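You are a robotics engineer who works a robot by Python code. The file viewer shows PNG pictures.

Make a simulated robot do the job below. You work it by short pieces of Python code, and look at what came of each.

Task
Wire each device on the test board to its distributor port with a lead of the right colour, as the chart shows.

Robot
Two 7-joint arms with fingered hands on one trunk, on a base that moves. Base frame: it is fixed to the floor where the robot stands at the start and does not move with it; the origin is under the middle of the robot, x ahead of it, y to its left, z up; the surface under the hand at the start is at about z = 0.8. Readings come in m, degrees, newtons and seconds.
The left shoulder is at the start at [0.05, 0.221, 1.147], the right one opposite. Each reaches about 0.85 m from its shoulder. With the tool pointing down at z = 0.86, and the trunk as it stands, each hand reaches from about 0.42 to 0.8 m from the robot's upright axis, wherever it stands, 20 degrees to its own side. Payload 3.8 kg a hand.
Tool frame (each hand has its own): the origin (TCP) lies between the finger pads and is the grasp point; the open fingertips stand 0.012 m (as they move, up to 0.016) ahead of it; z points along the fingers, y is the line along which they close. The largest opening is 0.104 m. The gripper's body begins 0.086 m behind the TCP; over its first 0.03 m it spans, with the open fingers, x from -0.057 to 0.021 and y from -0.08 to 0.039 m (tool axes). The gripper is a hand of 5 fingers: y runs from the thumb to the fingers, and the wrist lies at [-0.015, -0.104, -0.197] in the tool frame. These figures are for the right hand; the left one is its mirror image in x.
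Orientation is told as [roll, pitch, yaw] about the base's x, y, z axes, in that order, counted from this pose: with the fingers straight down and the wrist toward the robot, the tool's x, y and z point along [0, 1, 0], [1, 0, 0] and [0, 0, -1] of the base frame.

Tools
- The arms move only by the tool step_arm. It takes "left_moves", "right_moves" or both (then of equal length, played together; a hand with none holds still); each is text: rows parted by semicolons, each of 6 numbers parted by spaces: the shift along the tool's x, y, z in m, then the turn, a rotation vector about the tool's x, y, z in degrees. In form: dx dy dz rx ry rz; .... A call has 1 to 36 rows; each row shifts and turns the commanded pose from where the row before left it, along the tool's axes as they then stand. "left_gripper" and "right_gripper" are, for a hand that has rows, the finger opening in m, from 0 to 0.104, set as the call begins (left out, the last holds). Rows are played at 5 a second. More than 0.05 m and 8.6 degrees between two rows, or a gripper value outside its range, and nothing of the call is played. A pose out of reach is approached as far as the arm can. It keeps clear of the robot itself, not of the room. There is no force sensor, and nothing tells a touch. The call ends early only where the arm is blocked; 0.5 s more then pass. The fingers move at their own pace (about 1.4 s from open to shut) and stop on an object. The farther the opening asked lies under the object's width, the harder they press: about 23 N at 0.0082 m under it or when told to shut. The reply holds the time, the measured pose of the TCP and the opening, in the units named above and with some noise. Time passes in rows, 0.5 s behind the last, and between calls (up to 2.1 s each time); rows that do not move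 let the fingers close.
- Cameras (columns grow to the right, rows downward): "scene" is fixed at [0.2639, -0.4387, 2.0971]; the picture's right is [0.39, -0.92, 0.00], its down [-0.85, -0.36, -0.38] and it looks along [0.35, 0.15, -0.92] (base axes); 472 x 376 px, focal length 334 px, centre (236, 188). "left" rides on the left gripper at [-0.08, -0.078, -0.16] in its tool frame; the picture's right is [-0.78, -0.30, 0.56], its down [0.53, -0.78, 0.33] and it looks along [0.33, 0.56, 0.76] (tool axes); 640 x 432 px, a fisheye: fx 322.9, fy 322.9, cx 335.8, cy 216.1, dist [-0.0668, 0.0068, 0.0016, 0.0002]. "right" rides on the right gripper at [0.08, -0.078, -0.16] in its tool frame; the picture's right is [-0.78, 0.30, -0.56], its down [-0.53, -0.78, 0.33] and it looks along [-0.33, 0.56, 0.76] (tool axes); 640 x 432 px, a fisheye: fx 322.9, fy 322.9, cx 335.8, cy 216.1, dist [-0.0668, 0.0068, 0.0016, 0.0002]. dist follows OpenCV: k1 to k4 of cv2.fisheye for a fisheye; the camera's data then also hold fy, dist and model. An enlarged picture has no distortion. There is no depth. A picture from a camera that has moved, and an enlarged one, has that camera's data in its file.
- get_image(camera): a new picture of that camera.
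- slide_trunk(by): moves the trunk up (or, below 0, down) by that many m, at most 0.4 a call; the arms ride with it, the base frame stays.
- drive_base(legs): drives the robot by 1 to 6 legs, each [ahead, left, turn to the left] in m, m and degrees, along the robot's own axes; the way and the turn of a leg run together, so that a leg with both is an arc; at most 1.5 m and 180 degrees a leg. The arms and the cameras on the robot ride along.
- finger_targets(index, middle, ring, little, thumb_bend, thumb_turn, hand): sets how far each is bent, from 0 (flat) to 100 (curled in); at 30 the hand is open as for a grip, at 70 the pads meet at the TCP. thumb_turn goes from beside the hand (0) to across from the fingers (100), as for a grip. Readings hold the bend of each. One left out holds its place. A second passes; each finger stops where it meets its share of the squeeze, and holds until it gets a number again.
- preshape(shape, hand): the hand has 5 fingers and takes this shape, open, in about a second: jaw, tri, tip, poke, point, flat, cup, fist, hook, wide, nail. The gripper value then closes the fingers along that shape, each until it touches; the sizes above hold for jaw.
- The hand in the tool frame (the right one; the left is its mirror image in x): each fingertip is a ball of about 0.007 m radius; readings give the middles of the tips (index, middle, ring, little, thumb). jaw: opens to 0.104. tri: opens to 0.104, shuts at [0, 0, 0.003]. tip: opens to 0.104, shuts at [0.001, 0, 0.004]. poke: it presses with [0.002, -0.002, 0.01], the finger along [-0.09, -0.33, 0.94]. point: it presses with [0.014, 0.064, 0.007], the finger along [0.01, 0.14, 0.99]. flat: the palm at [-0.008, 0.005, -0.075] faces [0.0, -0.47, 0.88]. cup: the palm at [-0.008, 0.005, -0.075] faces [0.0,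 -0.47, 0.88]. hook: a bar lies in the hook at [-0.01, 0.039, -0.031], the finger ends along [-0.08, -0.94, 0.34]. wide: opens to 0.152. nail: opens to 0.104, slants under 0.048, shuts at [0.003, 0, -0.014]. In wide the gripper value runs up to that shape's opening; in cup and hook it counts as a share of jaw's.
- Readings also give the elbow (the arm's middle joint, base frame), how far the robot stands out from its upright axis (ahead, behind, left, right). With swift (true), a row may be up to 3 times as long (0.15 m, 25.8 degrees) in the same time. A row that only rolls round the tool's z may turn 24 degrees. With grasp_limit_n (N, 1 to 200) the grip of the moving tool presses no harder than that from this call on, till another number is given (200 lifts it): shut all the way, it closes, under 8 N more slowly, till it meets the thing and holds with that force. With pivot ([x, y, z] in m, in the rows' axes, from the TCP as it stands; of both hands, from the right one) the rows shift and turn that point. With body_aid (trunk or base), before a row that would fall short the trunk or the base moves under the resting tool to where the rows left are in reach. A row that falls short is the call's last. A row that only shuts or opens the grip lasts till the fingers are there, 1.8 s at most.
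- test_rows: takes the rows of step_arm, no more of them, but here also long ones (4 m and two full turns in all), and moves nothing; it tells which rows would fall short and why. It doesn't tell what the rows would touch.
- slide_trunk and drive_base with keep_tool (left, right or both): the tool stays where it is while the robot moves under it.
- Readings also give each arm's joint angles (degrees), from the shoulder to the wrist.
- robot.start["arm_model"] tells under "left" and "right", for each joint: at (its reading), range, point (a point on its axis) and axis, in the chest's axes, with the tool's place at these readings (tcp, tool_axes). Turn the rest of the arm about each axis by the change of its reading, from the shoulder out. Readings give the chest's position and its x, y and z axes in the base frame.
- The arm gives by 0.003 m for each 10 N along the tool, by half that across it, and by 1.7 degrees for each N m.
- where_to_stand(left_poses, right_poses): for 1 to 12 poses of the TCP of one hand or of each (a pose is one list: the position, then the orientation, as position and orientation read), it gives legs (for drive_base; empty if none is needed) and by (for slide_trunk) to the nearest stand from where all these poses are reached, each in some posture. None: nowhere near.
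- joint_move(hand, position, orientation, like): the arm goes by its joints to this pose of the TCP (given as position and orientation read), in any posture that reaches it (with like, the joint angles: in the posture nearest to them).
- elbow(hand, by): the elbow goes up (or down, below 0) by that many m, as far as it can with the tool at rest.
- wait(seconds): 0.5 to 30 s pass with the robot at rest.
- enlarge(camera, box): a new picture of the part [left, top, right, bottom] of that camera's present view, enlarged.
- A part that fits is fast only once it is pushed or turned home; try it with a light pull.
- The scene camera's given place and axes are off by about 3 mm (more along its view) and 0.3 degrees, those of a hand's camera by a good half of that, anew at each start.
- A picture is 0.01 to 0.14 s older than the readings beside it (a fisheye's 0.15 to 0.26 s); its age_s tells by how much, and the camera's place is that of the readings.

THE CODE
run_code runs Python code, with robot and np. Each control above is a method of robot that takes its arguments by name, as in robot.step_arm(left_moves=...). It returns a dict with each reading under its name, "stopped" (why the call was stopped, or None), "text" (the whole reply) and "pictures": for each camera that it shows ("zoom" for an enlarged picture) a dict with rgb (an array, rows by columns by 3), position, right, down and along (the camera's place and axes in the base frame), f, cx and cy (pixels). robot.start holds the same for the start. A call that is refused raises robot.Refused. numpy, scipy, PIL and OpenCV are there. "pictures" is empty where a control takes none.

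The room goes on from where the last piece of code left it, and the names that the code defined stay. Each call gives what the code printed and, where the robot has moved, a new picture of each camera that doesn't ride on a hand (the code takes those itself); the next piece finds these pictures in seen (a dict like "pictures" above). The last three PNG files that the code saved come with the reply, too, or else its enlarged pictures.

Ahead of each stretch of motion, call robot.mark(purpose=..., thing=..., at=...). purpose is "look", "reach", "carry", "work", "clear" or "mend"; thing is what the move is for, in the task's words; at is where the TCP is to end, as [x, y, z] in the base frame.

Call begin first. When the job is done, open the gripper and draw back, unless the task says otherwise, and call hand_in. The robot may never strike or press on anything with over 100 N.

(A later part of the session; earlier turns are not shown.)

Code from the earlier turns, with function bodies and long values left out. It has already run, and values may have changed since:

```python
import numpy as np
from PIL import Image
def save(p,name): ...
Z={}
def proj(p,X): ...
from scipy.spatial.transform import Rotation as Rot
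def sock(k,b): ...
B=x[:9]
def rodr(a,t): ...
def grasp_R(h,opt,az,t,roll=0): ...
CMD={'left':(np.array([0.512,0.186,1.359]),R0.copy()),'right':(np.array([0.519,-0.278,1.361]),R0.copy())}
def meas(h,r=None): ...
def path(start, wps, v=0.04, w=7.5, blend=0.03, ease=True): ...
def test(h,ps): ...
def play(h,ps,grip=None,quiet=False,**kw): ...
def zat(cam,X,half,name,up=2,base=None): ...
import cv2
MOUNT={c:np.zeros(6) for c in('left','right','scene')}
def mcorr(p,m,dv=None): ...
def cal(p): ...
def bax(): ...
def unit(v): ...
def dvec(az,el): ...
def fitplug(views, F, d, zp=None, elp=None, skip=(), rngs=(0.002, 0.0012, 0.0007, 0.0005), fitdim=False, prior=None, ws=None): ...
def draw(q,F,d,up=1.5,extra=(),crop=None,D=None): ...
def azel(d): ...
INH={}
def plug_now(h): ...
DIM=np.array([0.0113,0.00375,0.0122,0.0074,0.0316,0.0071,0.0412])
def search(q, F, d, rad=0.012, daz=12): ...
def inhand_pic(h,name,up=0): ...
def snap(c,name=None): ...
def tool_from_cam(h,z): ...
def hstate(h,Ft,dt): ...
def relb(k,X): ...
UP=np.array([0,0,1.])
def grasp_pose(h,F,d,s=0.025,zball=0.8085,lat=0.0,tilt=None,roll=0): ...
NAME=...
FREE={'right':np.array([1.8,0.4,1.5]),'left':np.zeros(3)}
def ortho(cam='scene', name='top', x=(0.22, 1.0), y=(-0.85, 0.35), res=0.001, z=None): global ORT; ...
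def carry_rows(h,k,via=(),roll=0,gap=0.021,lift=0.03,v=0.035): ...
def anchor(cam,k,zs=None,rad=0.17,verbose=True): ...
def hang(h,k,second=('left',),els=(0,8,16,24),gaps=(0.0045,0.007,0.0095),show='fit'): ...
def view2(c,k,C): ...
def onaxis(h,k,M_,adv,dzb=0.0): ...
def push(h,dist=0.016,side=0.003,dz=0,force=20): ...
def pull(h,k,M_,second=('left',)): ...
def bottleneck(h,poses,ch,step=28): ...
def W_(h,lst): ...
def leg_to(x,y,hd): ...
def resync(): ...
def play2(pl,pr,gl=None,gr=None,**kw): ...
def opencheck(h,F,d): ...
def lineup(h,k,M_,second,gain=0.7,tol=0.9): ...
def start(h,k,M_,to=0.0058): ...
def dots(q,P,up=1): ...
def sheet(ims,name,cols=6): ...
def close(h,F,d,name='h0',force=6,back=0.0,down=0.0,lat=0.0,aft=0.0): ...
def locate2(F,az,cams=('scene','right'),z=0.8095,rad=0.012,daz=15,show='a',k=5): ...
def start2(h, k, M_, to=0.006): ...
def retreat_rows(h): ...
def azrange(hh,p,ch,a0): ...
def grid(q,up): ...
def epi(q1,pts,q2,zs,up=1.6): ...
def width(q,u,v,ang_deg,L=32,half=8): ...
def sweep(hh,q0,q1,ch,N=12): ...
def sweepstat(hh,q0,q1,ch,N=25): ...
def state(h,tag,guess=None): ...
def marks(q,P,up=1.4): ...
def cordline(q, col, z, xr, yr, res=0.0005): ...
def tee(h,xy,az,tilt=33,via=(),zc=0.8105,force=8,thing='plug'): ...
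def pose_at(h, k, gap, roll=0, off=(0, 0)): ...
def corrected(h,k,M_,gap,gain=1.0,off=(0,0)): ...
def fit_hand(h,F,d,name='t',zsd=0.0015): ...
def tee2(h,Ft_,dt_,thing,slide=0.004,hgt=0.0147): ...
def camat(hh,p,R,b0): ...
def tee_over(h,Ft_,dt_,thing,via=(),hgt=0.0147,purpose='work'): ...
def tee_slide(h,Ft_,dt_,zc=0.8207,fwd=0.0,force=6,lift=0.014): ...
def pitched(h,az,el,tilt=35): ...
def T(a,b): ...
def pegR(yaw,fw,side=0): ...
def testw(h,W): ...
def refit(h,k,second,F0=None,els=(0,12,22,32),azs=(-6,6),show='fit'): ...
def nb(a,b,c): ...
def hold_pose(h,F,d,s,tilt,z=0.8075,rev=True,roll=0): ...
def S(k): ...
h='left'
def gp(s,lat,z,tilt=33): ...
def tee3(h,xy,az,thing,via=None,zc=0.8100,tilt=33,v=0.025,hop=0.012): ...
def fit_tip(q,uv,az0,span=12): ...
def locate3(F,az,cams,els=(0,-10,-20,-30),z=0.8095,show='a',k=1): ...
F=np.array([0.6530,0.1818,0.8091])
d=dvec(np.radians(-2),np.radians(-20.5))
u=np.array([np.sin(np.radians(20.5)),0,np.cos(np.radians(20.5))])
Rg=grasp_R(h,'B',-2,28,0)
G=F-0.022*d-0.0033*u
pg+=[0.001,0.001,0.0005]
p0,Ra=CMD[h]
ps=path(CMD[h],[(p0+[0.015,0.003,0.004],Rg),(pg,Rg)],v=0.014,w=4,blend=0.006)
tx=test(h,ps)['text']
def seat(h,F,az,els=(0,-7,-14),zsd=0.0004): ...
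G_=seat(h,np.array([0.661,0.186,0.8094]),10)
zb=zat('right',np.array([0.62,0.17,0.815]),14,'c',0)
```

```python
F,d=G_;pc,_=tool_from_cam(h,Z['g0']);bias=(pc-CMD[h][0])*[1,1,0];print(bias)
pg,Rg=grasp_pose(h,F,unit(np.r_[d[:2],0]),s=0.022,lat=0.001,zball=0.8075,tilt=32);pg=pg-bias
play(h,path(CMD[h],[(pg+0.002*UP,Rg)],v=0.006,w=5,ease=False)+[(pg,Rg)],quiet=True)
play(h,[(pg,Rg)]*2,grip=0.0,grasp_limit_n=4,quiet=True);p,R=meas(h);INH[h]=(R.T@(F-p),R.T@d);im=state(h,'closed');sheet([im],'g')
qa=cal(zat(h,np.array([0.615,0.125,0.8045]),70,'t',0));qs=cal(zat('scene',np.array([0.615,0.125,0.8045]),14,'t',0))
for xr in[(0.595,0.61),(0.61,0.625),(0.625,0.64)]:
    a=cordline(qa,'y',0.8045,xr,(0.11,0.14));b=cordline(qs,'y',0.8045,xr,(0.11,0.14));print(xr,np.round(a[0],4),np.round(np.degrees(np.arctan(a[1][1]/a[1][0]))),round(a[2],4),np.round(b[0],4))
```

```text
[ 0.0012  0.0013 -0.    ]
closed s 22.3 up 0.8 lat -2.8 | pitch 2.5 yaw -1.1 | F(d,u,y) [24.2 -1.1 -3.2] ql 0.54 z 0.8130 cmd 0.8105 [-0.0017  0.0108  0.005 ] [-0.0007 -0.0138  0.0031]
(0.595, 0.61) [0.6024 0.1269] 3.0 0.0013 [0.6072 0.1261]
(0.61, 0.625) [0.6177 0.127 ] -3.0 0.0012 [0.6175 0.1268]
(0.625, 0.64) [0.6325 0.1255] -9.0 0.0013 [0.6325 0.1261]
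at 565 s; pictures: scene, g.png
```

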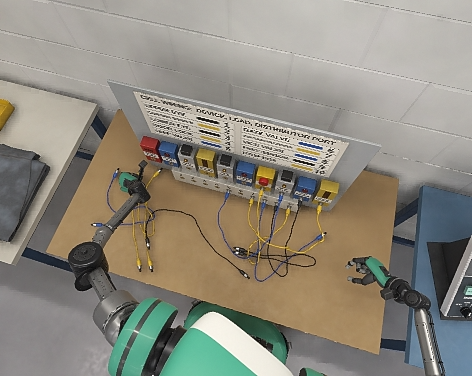

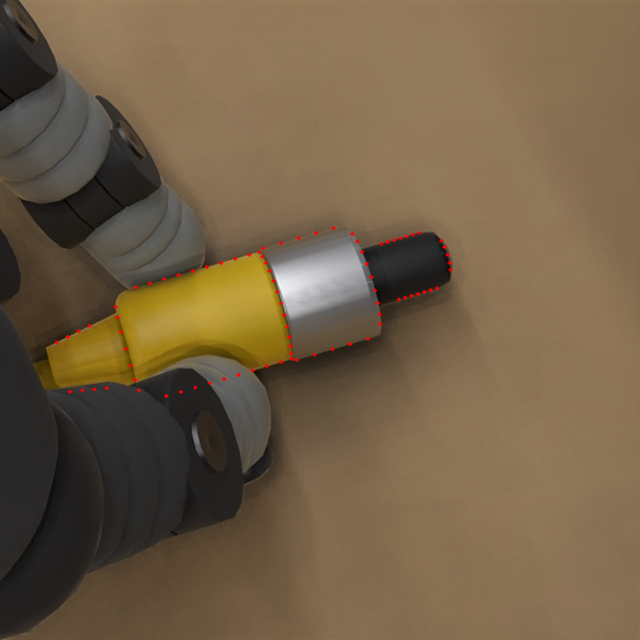

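```python
c=np.array([0,0,0.0035])
def gpose(h,xy,az,z,tilt=33,bias=(0,0)):
    Ft,dt=INH[h];Gt=Ft-((Ft-c)@dt)*dt;Rg=grasp_R(h,'B',az,tilt,0);dc=Rg@dt;Rg=rodr([0,0,1],np.radians(az)-np.arctan2(dc[1],dc[0]))@Rg
    p=np.r_[np.array(xy)-bias[:2],0]-Rg@Gt;p[2]=z;return p,Rg
A=gpose(h,(0.636,0.160),-38,0.8112,bias=bias);Hh=gpose(h,(0.629,0.1262),-42,0.823,bias=bias)
ps=path(CMD[h],[A],v=0.01,w=7.5,ease=False)+[(A[0]+[0,-0.002,0.010],Hh[1]),(0.5*(A[0]+Hh[0])*[1,1,0]+[0,0,0.824],Hh[1]),Hh,Hh]
print(test(h,ps)['text'].split('\n')[0])
robot.mark(purpose='work',thing='yellow plug, rested on a cord to grip it deeper',at=Hh[0].tolist())
play(h,ps);im=state(h,'hover');Fp,dp=plug_now(h);p,R=tool_from_cam(h,Z['h0']);Fp=p+R@INH[h][0];dp=R@INH[h][1];print('G',Fp-0.0223*dp,azel(dp))
ortho(cam=h,x=(0.585,0.685),y=(0.075,0.175),res=0.000125,name='a',z=0.8055)
```

```text
every row is in reach
left t 568.3 pos [0.6274 0.1278 0.8205] err mm [-0.8 -0.3 -2.5] rot [-0.3  0.3  0.3] open 0.0072 q [7.7, 66.2, -19.6, 68.9, 71.1, -20.9, 48.5] 
hover s 22.3 up 1.1 lat -3.9 | pitch -0.2 yaw -1.3 | F(d,u,y) [24.2 -1.9 -4.4] ql 0.54 z 0.8205 cmd 0.8230 [-0.0003  0.0096  0.0056] [-0.0001 -0.015   0.0032]
G [0.6275 0.1239 0.8192] [-41.9  -2.2]
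at 568 s; pictures: scene, a.png
```

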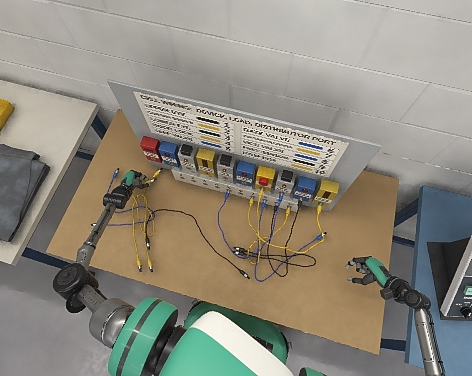

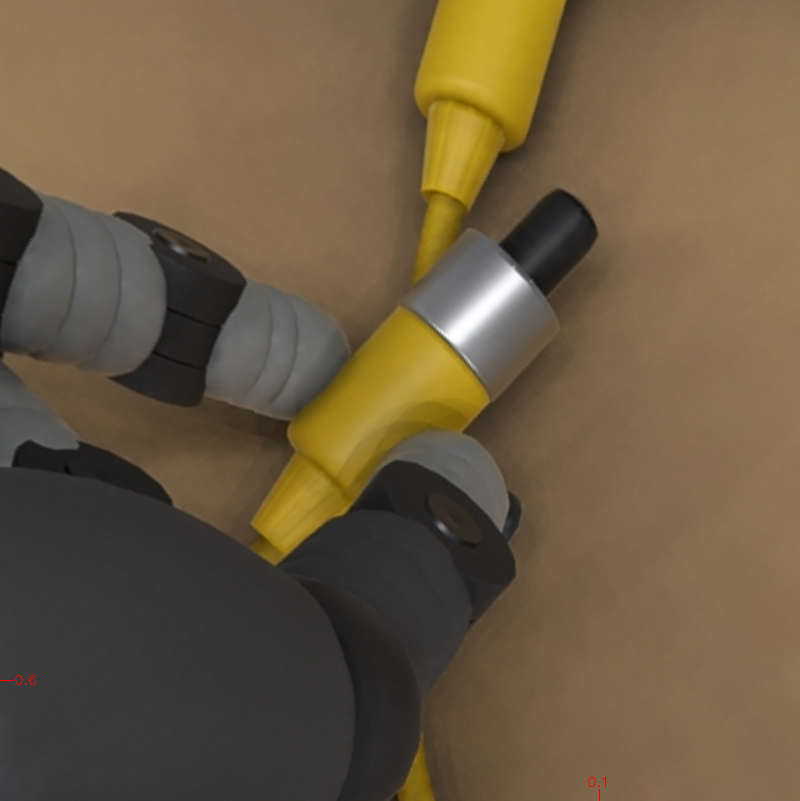

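```python
p0,Rg=CMD[h];p1=p0+[0.0003,0.002,0]
play(h,[(p1,Rg),(np.r_[p1[:2],0.819],Rg)],quiet=True)
play(h,[(np.r_[p1[:2],z],Rg) for z in(0.8165,0.8145,0.8145)],grip=0.0,grasp_limit_n=1.2,quiet=True);im=state(h,'slid');sheet([im],'g')
```

```text
slid s 22.7 up 2.6 lat -3.7 | pitch 1.6 yaw -1.3 | F(d,u,y) [24.5  0.3 -4.2] ql 0.60 z 0.8147 cmd 0.8145 [-0.0006  0.0104  0.0053] [-0.0006 -0.0152  0.0026]
at 570 s; pictures: scene, g.png
```

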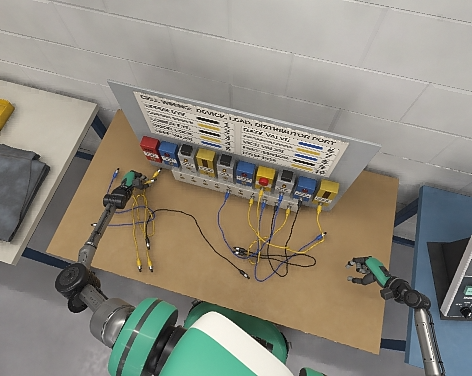

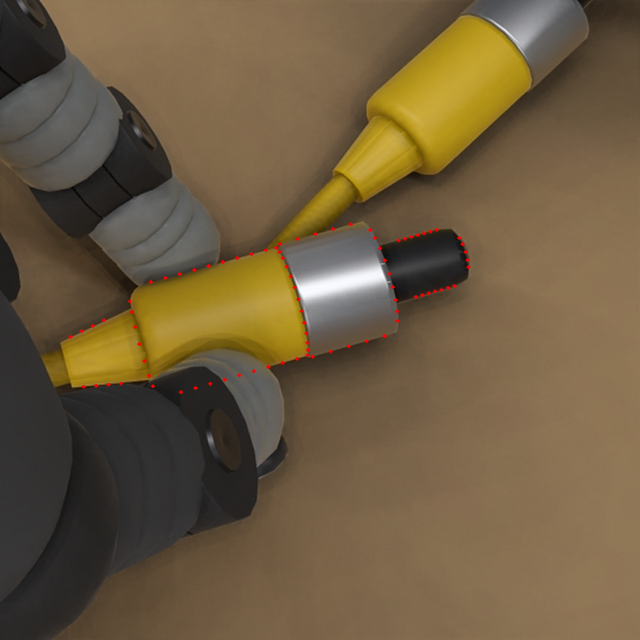

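```python
p1,Rg=CMD[h];play(h,[(p1-0.003*UP,Rg)]*2,quiet=True);im=state(h,'slid');sheet([im],'g')
```

```text
slid s 23.5 up 6.3 lat -3.8 | pitch 0.6 yaw -2.4 | F(d,u,y) [25.2  3.7 -4.7] ql 0.58 z 0.8132 cmd 0.8115 [-0.0007  0.0096  0.004 ] [-0.0011 -0.0154  0.0031]
at 571 s; pictures: scene, g.png
```

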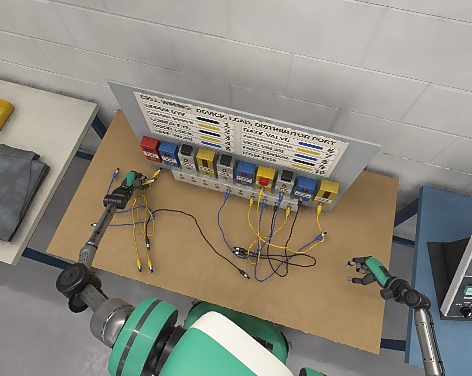

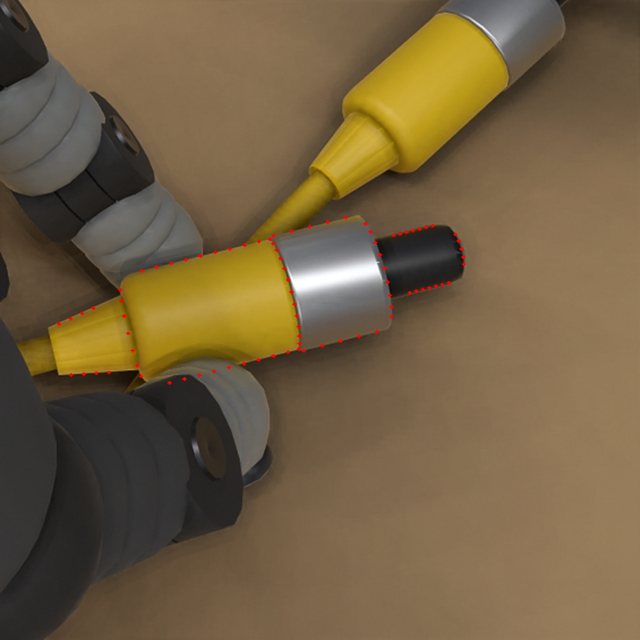

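```python
def carry2(h,k,thing,via=(),roll=0,force=8,second=('right',),v=0.035,lift=0.02,els=(0,10,20,30)):
    ps=carry_rows(h,k,via,roll,v=v,lift=lift)[:-1];tx=test(h,ps)['text'];print(len(ps),tx.split('\n')[0] if tx.startswith('every') else tx)
    if not tx.startswith('every'):return None
    robot.mark(purpose='carry',thing=thing+' to '+('port %d'%k if k in range(1,11) else NAME[k]),at=ps[-1][0].tolist())
    r=play(h,[CMD[h]]+ps,grip=0.0,grasp_limit_n=force);f=np.array(r[h+'_fingertips']);print('tips',f[0],f[4])
    if f[0,1]-f[4,1]<0.017:print('LOST');return None
    return refit(h,k,second,els=els,azs=(0,))
k='DOOR';INH[h]=(INH[h][0]+0.0025*np.array([np.sin(np.radians(35)),0,np.cos(np.radians(35))]),INH[h][1])
M_=carry2(h,k,'yellow lead',via=[(np.array([0.60,0.11,0.90]),pitched(h,-15,12))],force=9)
q,_=snap('right','l')
```

```text
12 every row is in reach
left t 574.3 pos [0.6305 0.0848 0.9669] err mm [ 0.3 -0.6  0.6] rot [-0.5  0.2  0.1] open 0.0073 q [13.3, 51.6, -2.8, 101.1, 7.8, -87.4, 116.8] 
tips [-0.0012  0.0097  0.0048] [-0.0006 -0.0147  0.0032]
ring [-19.    1.3   5.5] tip [-7.8  1.2  7.3] az/el [-0.3  8.9] ql 0.45 s 24.7 up 4.6 lat -2.4 | pitch 9.8 yaw -2.8 | F(d,u,y) [25.4  5.9 -3.6] | tool-cmd [2.4 1.  0.9]
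at 578 s; pictures: scene, fit.png, l.png
```

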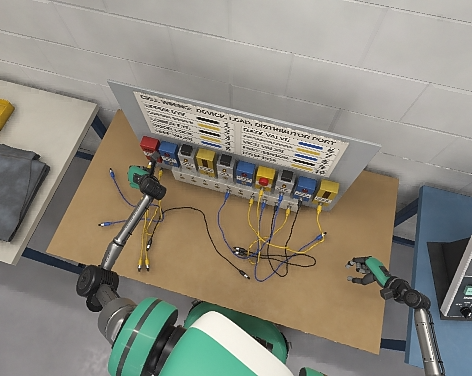

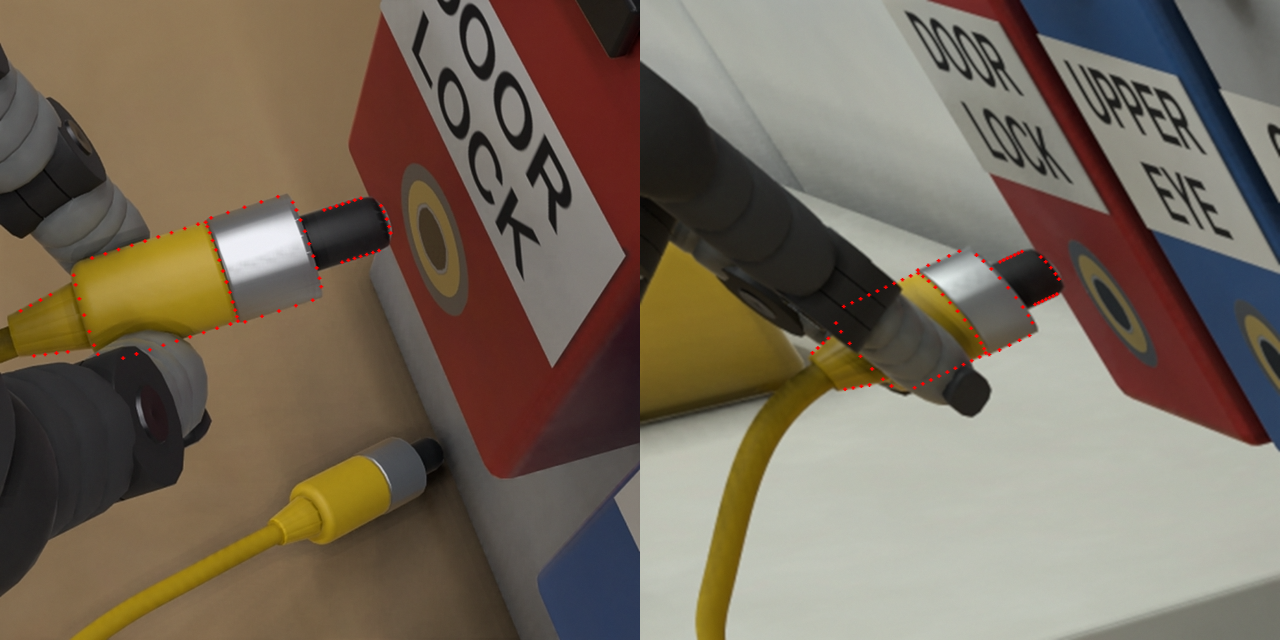

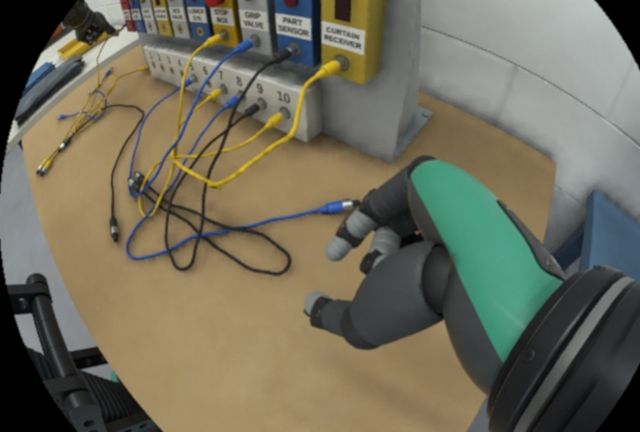

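```python
def lineup2(h,k,M_,gain=0.6,second=('right',),els=(0,8,16)):
    n,t=bax();robot.mark(purpose='work',thing='plug into '+('port %d'%k if k in range(1,11) else NAME[k]),at=(sock(k,B)-0.028*n).tolist())
    p1,R1_=corrected(h,k,M_,0.0140,gain)
    play(h,[(p1-0.001*n,R1_),(p1,R1_),(p1,R1_)],quiet=True);M_=refit(h,k,second,els=els,azs=(0,));FREE[h]=relb(k,M_[2][0])-relb(k,CMD[h][0]);return M_
M_=lineup2(h,k,M_)
```

```text
ring [-18.7  -0.1   0.3] tip [-8.1 -1.3  3.9] az/el [-6.2 18.3] ql 0.26 s 21.8 up 0.3 lat -1.0 | pitch 24.2 yaw -8.4 | F(d,u,y) [21.3  6.3 -4.2] | tool-cmd [1.6 1.6 1. ]
at 580 s; pictures: scene, fit.png
```

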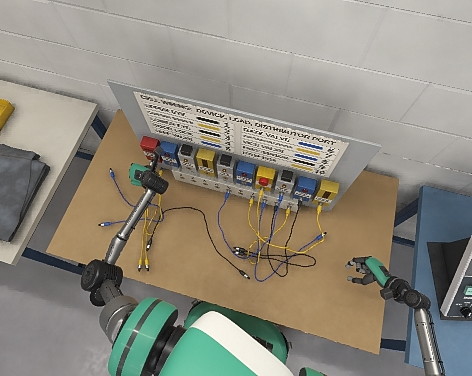

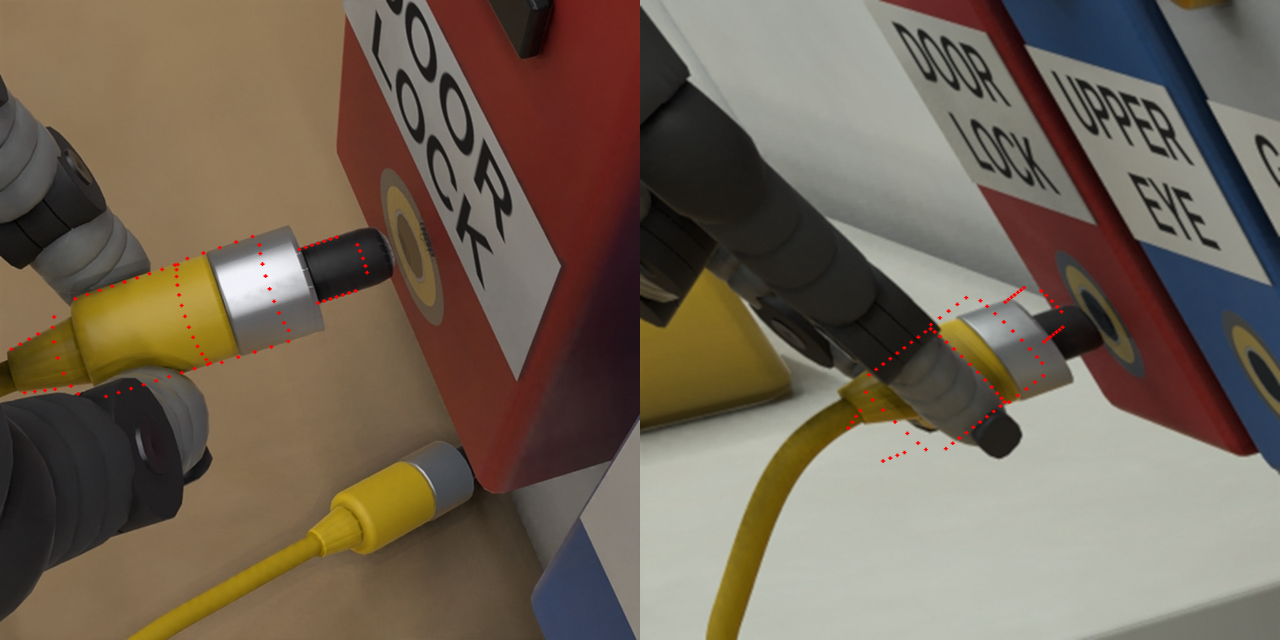

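```python
def refit(h,k,second,els=(0,12,22,32),azs=(0,),show='fit',ss=(0.0205,0.0245),ups=(0.002,0.0055)):
    n,t=bax();p,R=meas(h);Fp=p+0.022*n;z=zat(h,Fp-0.002*n,66,'m_'+h,0);dv=anchor(h,k,[z],verbose=False);V=[mcorr(z,MOUNT[h],dv)]
    p,R=tool_from_cam(h,z);Rd=Rot.from_rotvec(dv[3:]).as_matrix();p=z['position']+dv[:3]+Rd@(p-z['position']);R=Rd@R
    for c in second:V.append(view2(c,k,Fp-0.01*n))
    best=None;c0=p+R@np.array([0,-0.002,0.0035]);St=[(p+R@INH[h][0],R@INH[h][1])]
    for el in els:
      for a in azs:
        for up in ups:
          for s in ss:
            d0=dvec(B[2]+np.radians(a),np.radians(el));St.append((c0+up*UP+s*d0,d0))
    for F0,d0 in St:
        o_=fitplug(V,F0,d0,skip=(5,7),rngs=(0.003,0.002,0.001,0.0006))
        if best is None or o_[2]>best[2]:best=o_
    F_,d_,ql=best;INH[h]=(R.T@(F_-p),R.T@d_)
    print('ring',np.round(relb(k,F_),1),'tip',np.round(relb(k,F_+DIM[0]*d_),1),'az/el',np.round(azel(d_)-[np.degrees(B[2]),0],1),'ql %.2f'%ql,hstate(h,*INH[h]),'| tool-cmd',np.round(relb(k,p)-relb(k,CMD[h][0]),1))
    X=sock(k,B);sheet([draw(v,F_,d_,640/v['rgb'].shape[0],extra=[X-n*s for s in(0,0.003,0.006)]) for v in V],show,2);return F_,d_,(p,R)
M_=refit(h,k,('right',),els=(0,8));FREE[h]=relb(k,M_[2][0])-relb(k,CMD[h][0])
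```

```text
ring [-14.2  -0.    0.3] tip [-3.  -0.   1.8] az/el [-0.1  7.9] ql 0.55 s 24.8 up 5.4 lat -3.2 | pitch 13.8 yaw -2.8 | F(d,u,y) [24.6  8.5 -4.3] | tool-cmd [ 2.7  1.7 -0.9]
at 583 s; pictures: fit.png
```

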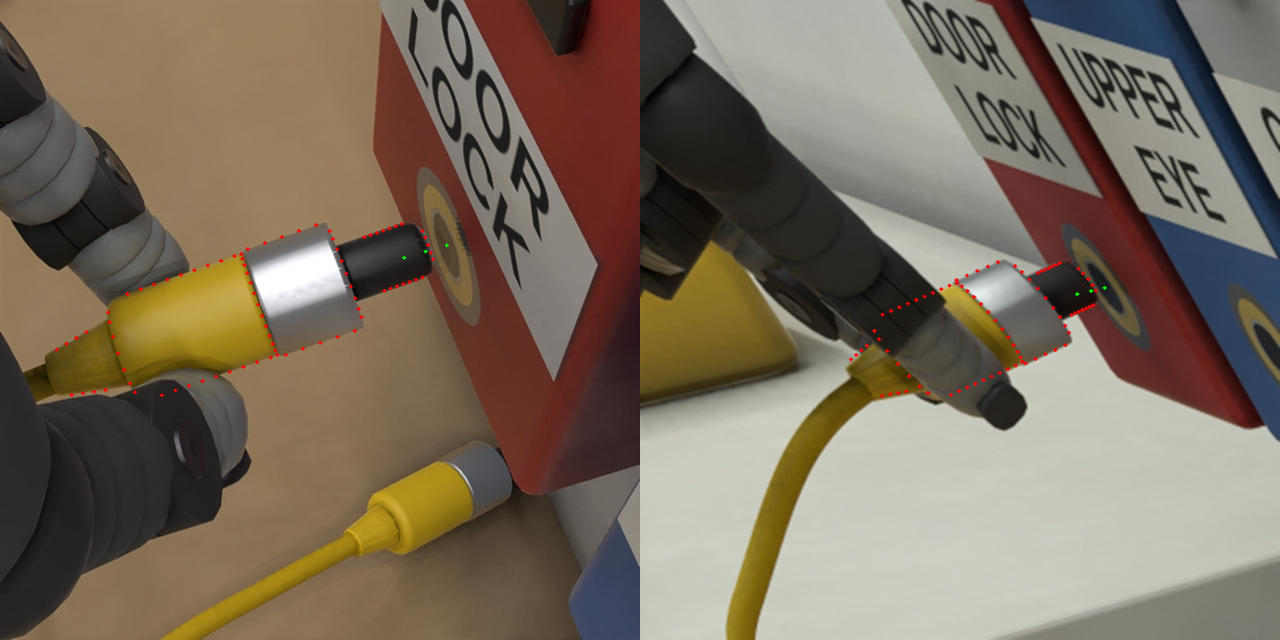

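```python
start2(h,k,M_);M_=hang(h,k,('right',),els=(0,8),gaps=(0.0045,0.007,0.0095))
```

```text
ring [-8.4  0.5 -0.4] az/el [-1.8  1.9] ql 0.54 s 23.6 up 4.1 lat -1.6 | pitch 8.1 yaw -4.4 | F(d,u,y) [24.6  4.5 -3.4] | tool-cmd [ 1.   1.4 -0.7]
at 585 s; pictures: scene, fit.png
```

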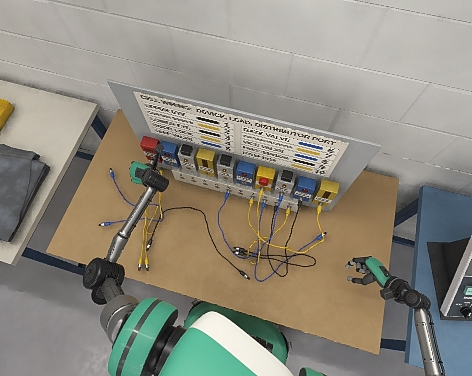

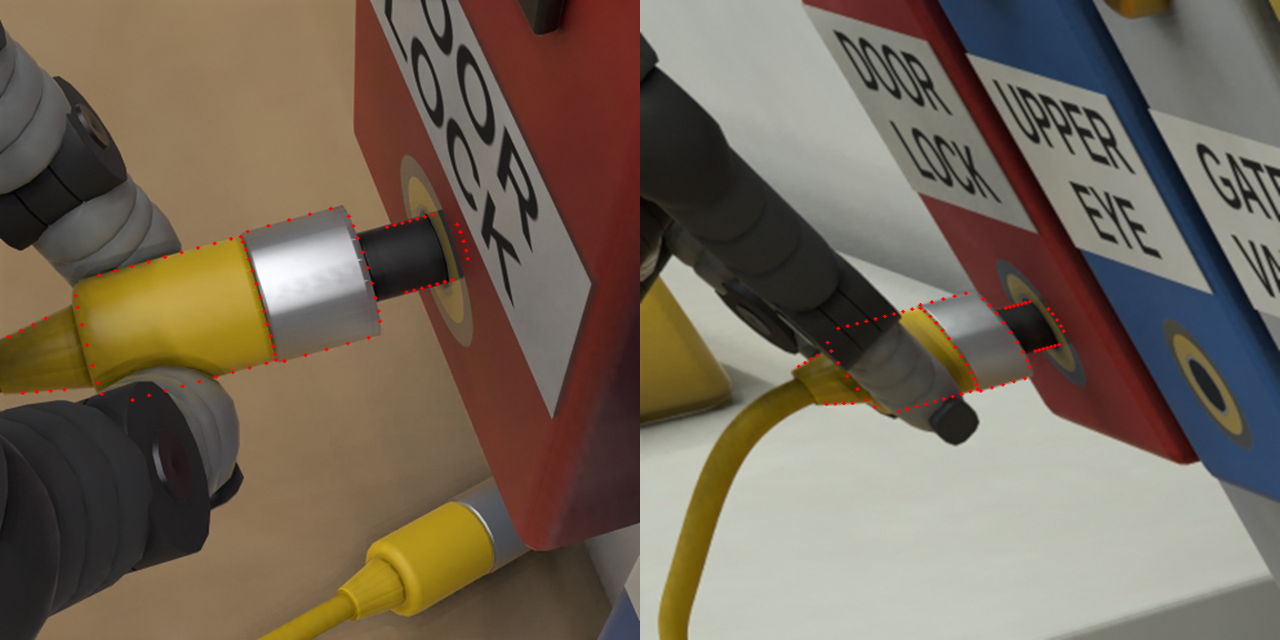

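```python
r=push(h,0.0165,side=0.0045,dz=0.001,force=18);M_=hang(h,k,('right',),els=(0,),gaps=(0,0.002,0.0045))
```

```text
left t 586.6 pos [0.6545 0.0839 0.9637] err mm [-5.2  0.7 -2.9] rot [-0.3  0.5  0.3] open 0.0053 q [25.9, 48.0, -10.1, 91.4, 7.0, -91.0, 110.7] 
left anchor ['UPPER'] [ 1.1 -0.2  0.2] [-0.01 -0.03  0.04] cost 0.0
right anchor ['GATE'] [0.9 1.1 0.7] [-0.04  0.09  0.21] cost 0.2
ring [ 0.2 -0.  -0.3] az/el [-0.  -0.8] ql 0.38 s 19.4 up 5.9 lat 0.3 | pitch 5.8 yaw -2.9 | F(d,u,y) [20.7  5.  -0.7] | tool-cmd [-3.   2.7 -2.3]
at 588 s; pictures: scene, fit.png
```

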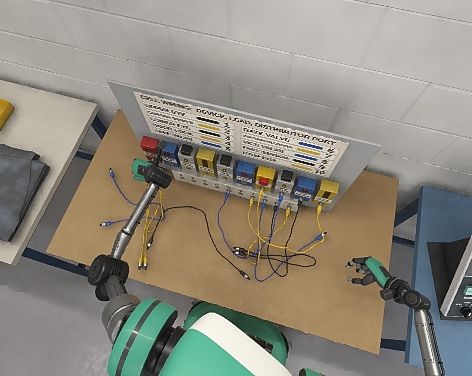

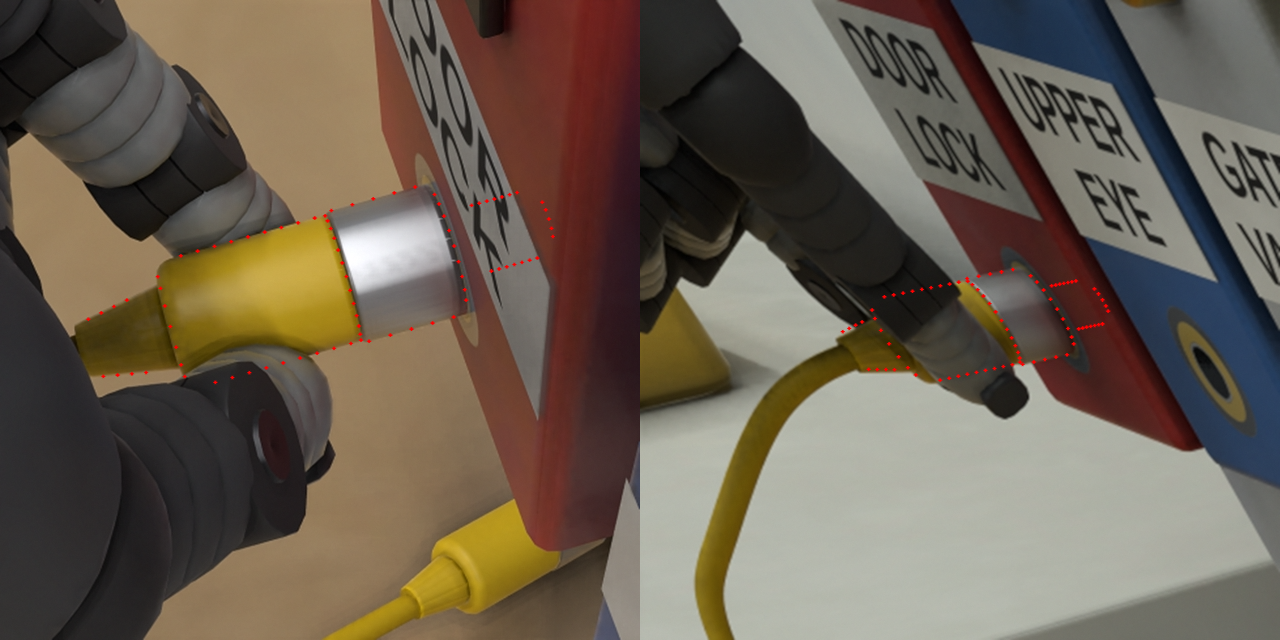

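```python
M2=pull(h,k,M_,('right',))
ortho(x=(0.22,0.76),y=(-0.46,0.36),res=0.00065,name='top');zb=zat('right',np.array([0.60,0.10,0.86]),42,'c',0);Image.fromarray(cv2.resize(zb['rgb'],None,fx=1.5,fy=1.5,interpolation=cv2.INTER_CUBIC)).save('c.png')
```

```text
left t 588.9 pos [0.6505 0.0822 0.964 ] err mm [ 1.  -0.7 -1.6] rot [-0.3  0.  -0.2] open 0.006 q [23.5, 48.8, -8.7, 93.5, 7.4, -90.7, 111.3] 
left anchor ['UPPER'] [0.8 0.9 0.2] [ 0.06 -0.01  0.06] cost 0.1
ring [ 0.1  0.5 -0.5] az/el [ 3.1 -2.5] ql 0.36 s 23.1 up 5.4 lat -0.2 | pitch 3.6 yaw 0.6 | F(d,u,y) [24.8  4.   0.1] | tool-cmd [ 3.2  1.5 -0.3]
HOLDS
at 589 s; pictures: scene, a.png, top.png, c.png
```

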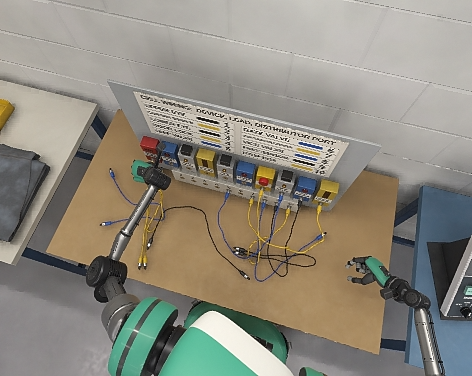

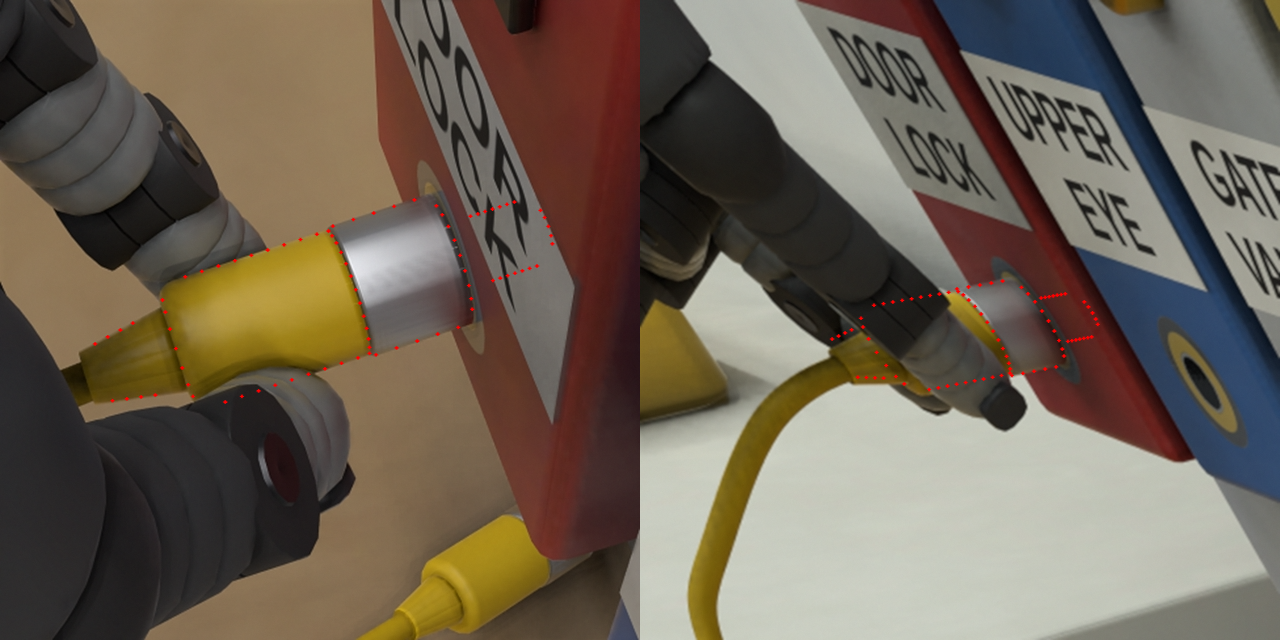

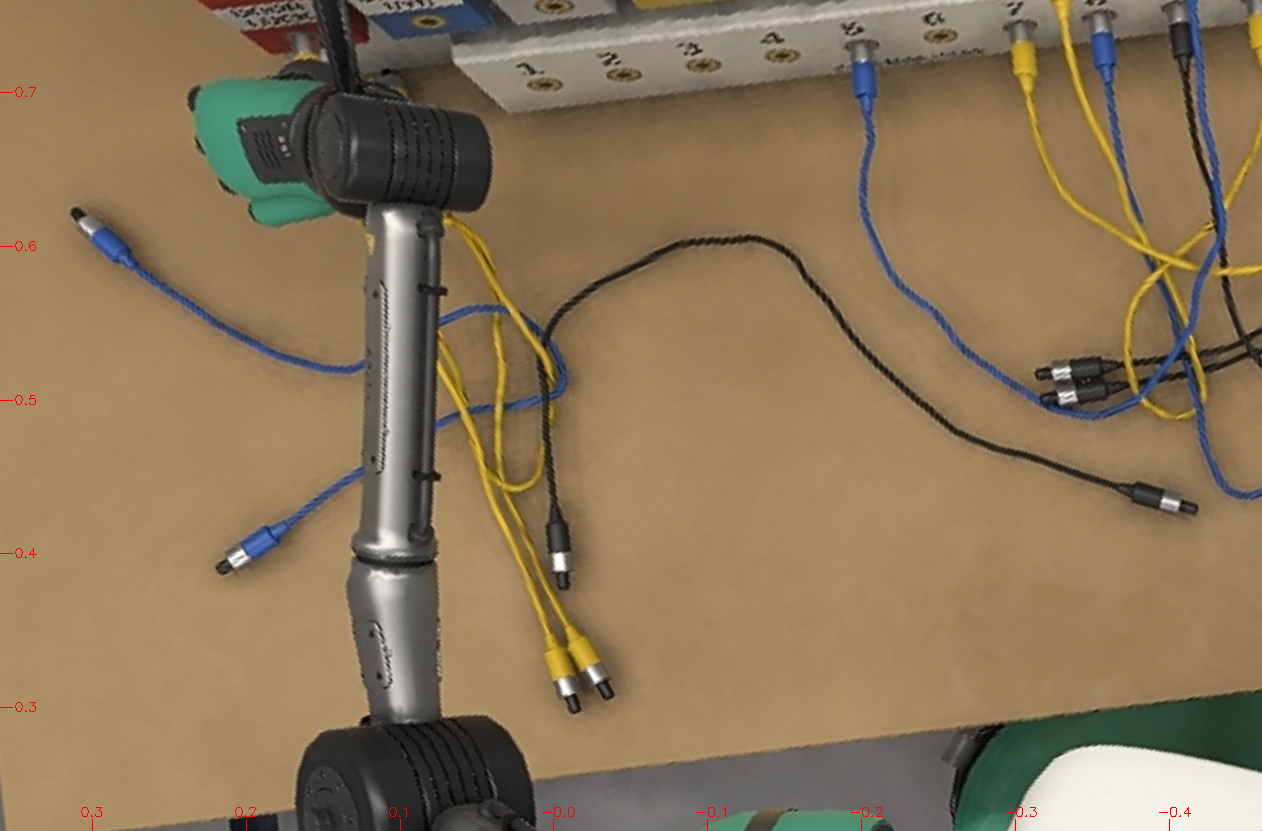

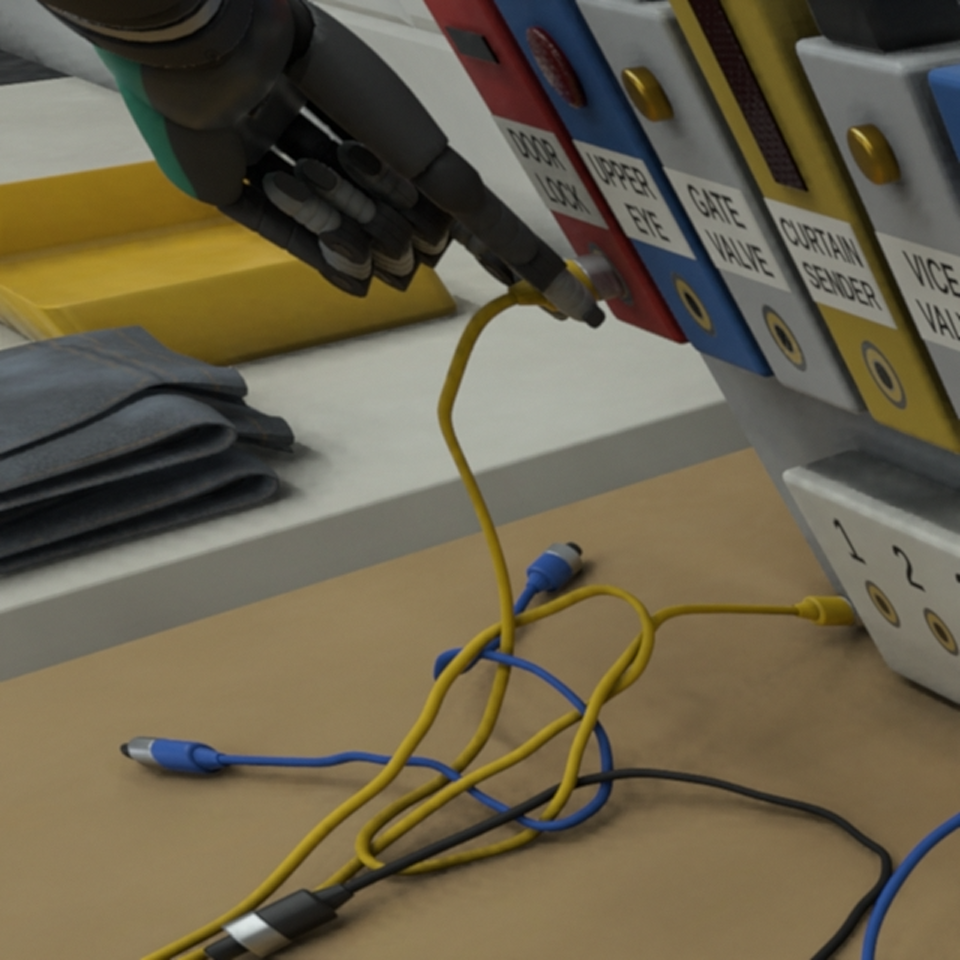

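```python
C=np.array([0.58,0.04,0.825])
qa=cal(zat('scene',C,17,'a',0));zb=zat('right',C,24,'b',0);qb=mcorr(zb,MOUNT['right'],anchor('right',2,[zb],rad=0.3))
Image.fromarray(cv2.resize(qa['rgb'],None,fx=2.2,fy=2.2,interpolation=cv2.INTER_CUBIC)).save('a.png');Image.fromarray(cv2.resize(qb['rgb'],None,fx=1.5,fy=1.5,interpolation=cv2.INTER_CUBIC)).save('b.png')
```

```text
right anchor [2, 1, 3, 'GATE', 'SENDER', 'UPPER', 'VICE', 'LOWER'] [ 1.1  1.2 -0.5] [ 0.04  0.16 -0.  ] cost 0.3
at 589 s; pictures: a.png, b.png
```

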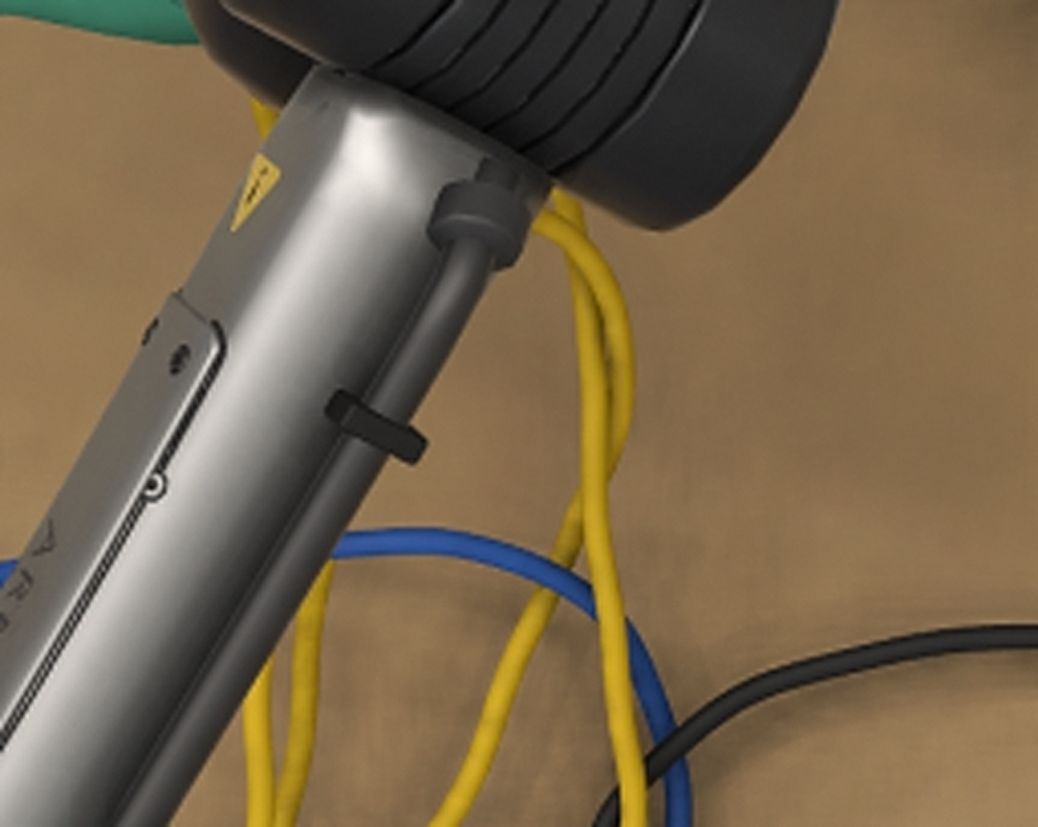

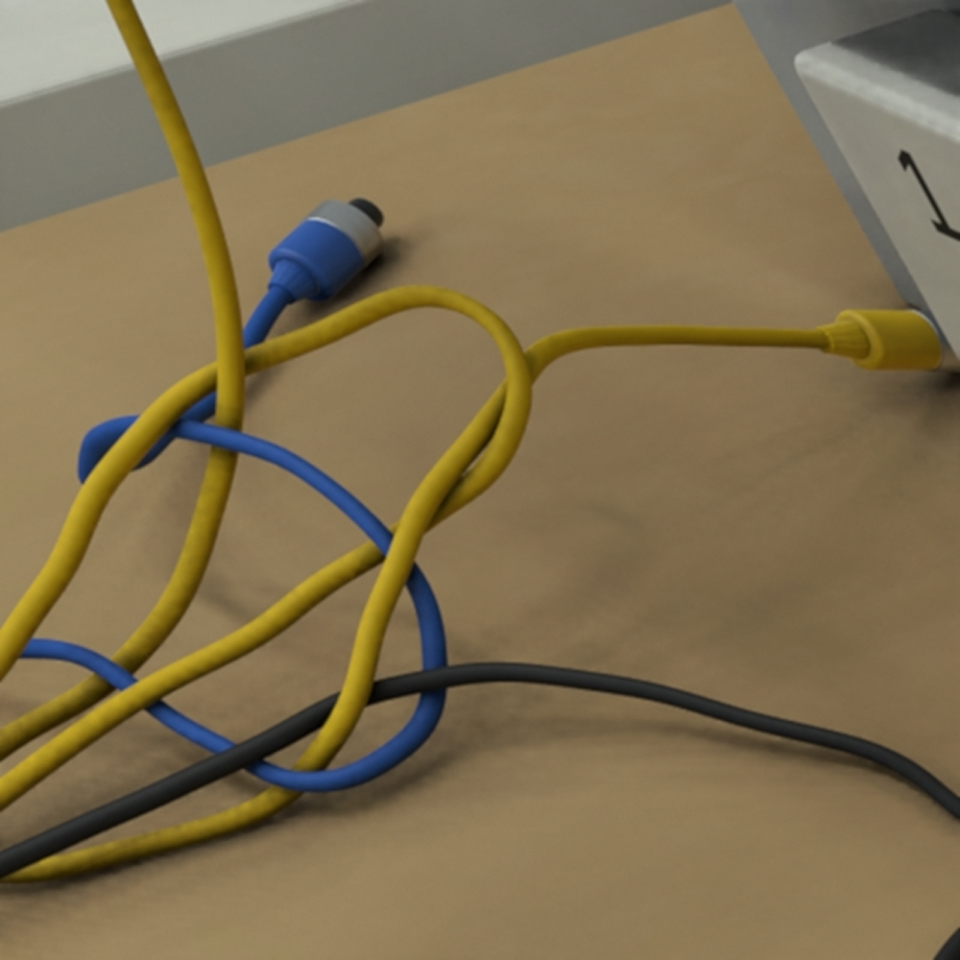

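```python
import inspect
ortho('scene','top',x=(0.22,0.82),y=(-0.8,0.4))
```

```text
at 589 s; pictures: top.png
```

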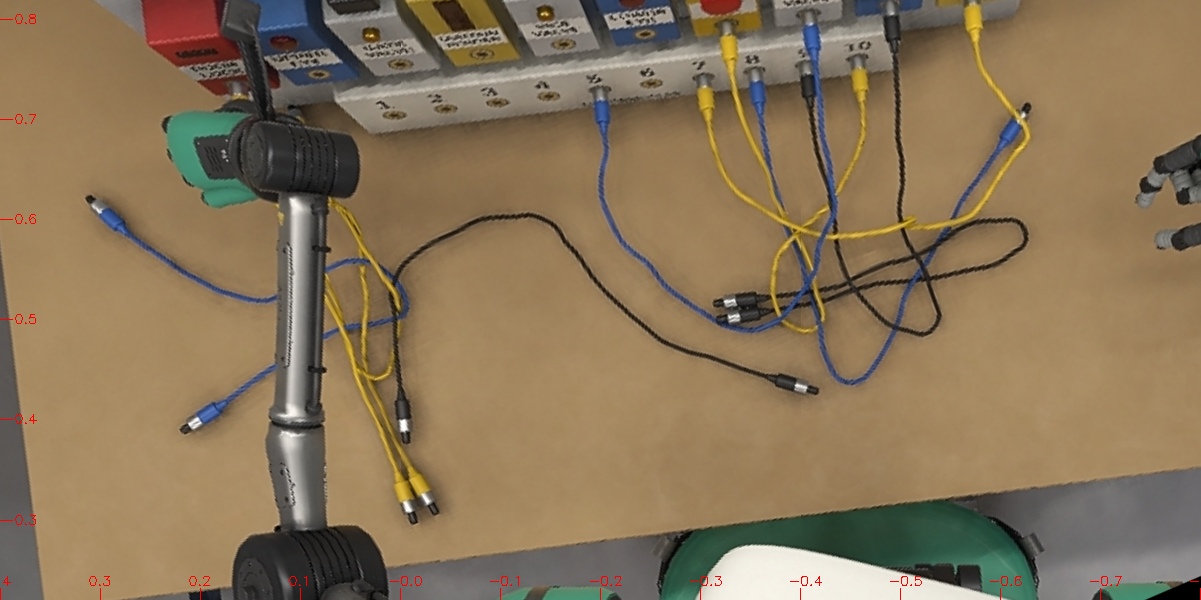

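```python
def big(q,k,name):
    im=cv2.resize(q['rgb'],None,fx=k,fy=k,interpolation=cv2.INTER_CUBIC);Image.fromarray(im).save(name+'.png')
print(qa['rgb'].shape,qb['rgb'].shape)
big(qa,2.2,'a');big(qb,1.5,'b')
for a,b in [((592,480),(415,522)),((608,608),(400,560)),((572,235),(525,378)),((628,790),(355,695))]:print(T(a,b))
```

```text
(376, 472, 3) (640, 640, 3)
(array([0.5645, 0.0276, 0.8398]), [np.float64(0.004895316214304942), np.float64(0.004895316214305117)])
(array([0.5514, 0.0162, 0.8368]), [np.float64(6.170659635188637e-05), np.float64(6.170659635183609e-05)])
(array([0.6016, 0.047 , 0.852 ]), [np.float64(0.0019562450004406854), np.float64(0.001956245000440652)])
(array([0.5268, 0.0039, 0.8199]), [np.float64(0.0013162699166759575), np.float64(0.001316269916675824)])
at 589 s; pictures: a.png, b.png
```

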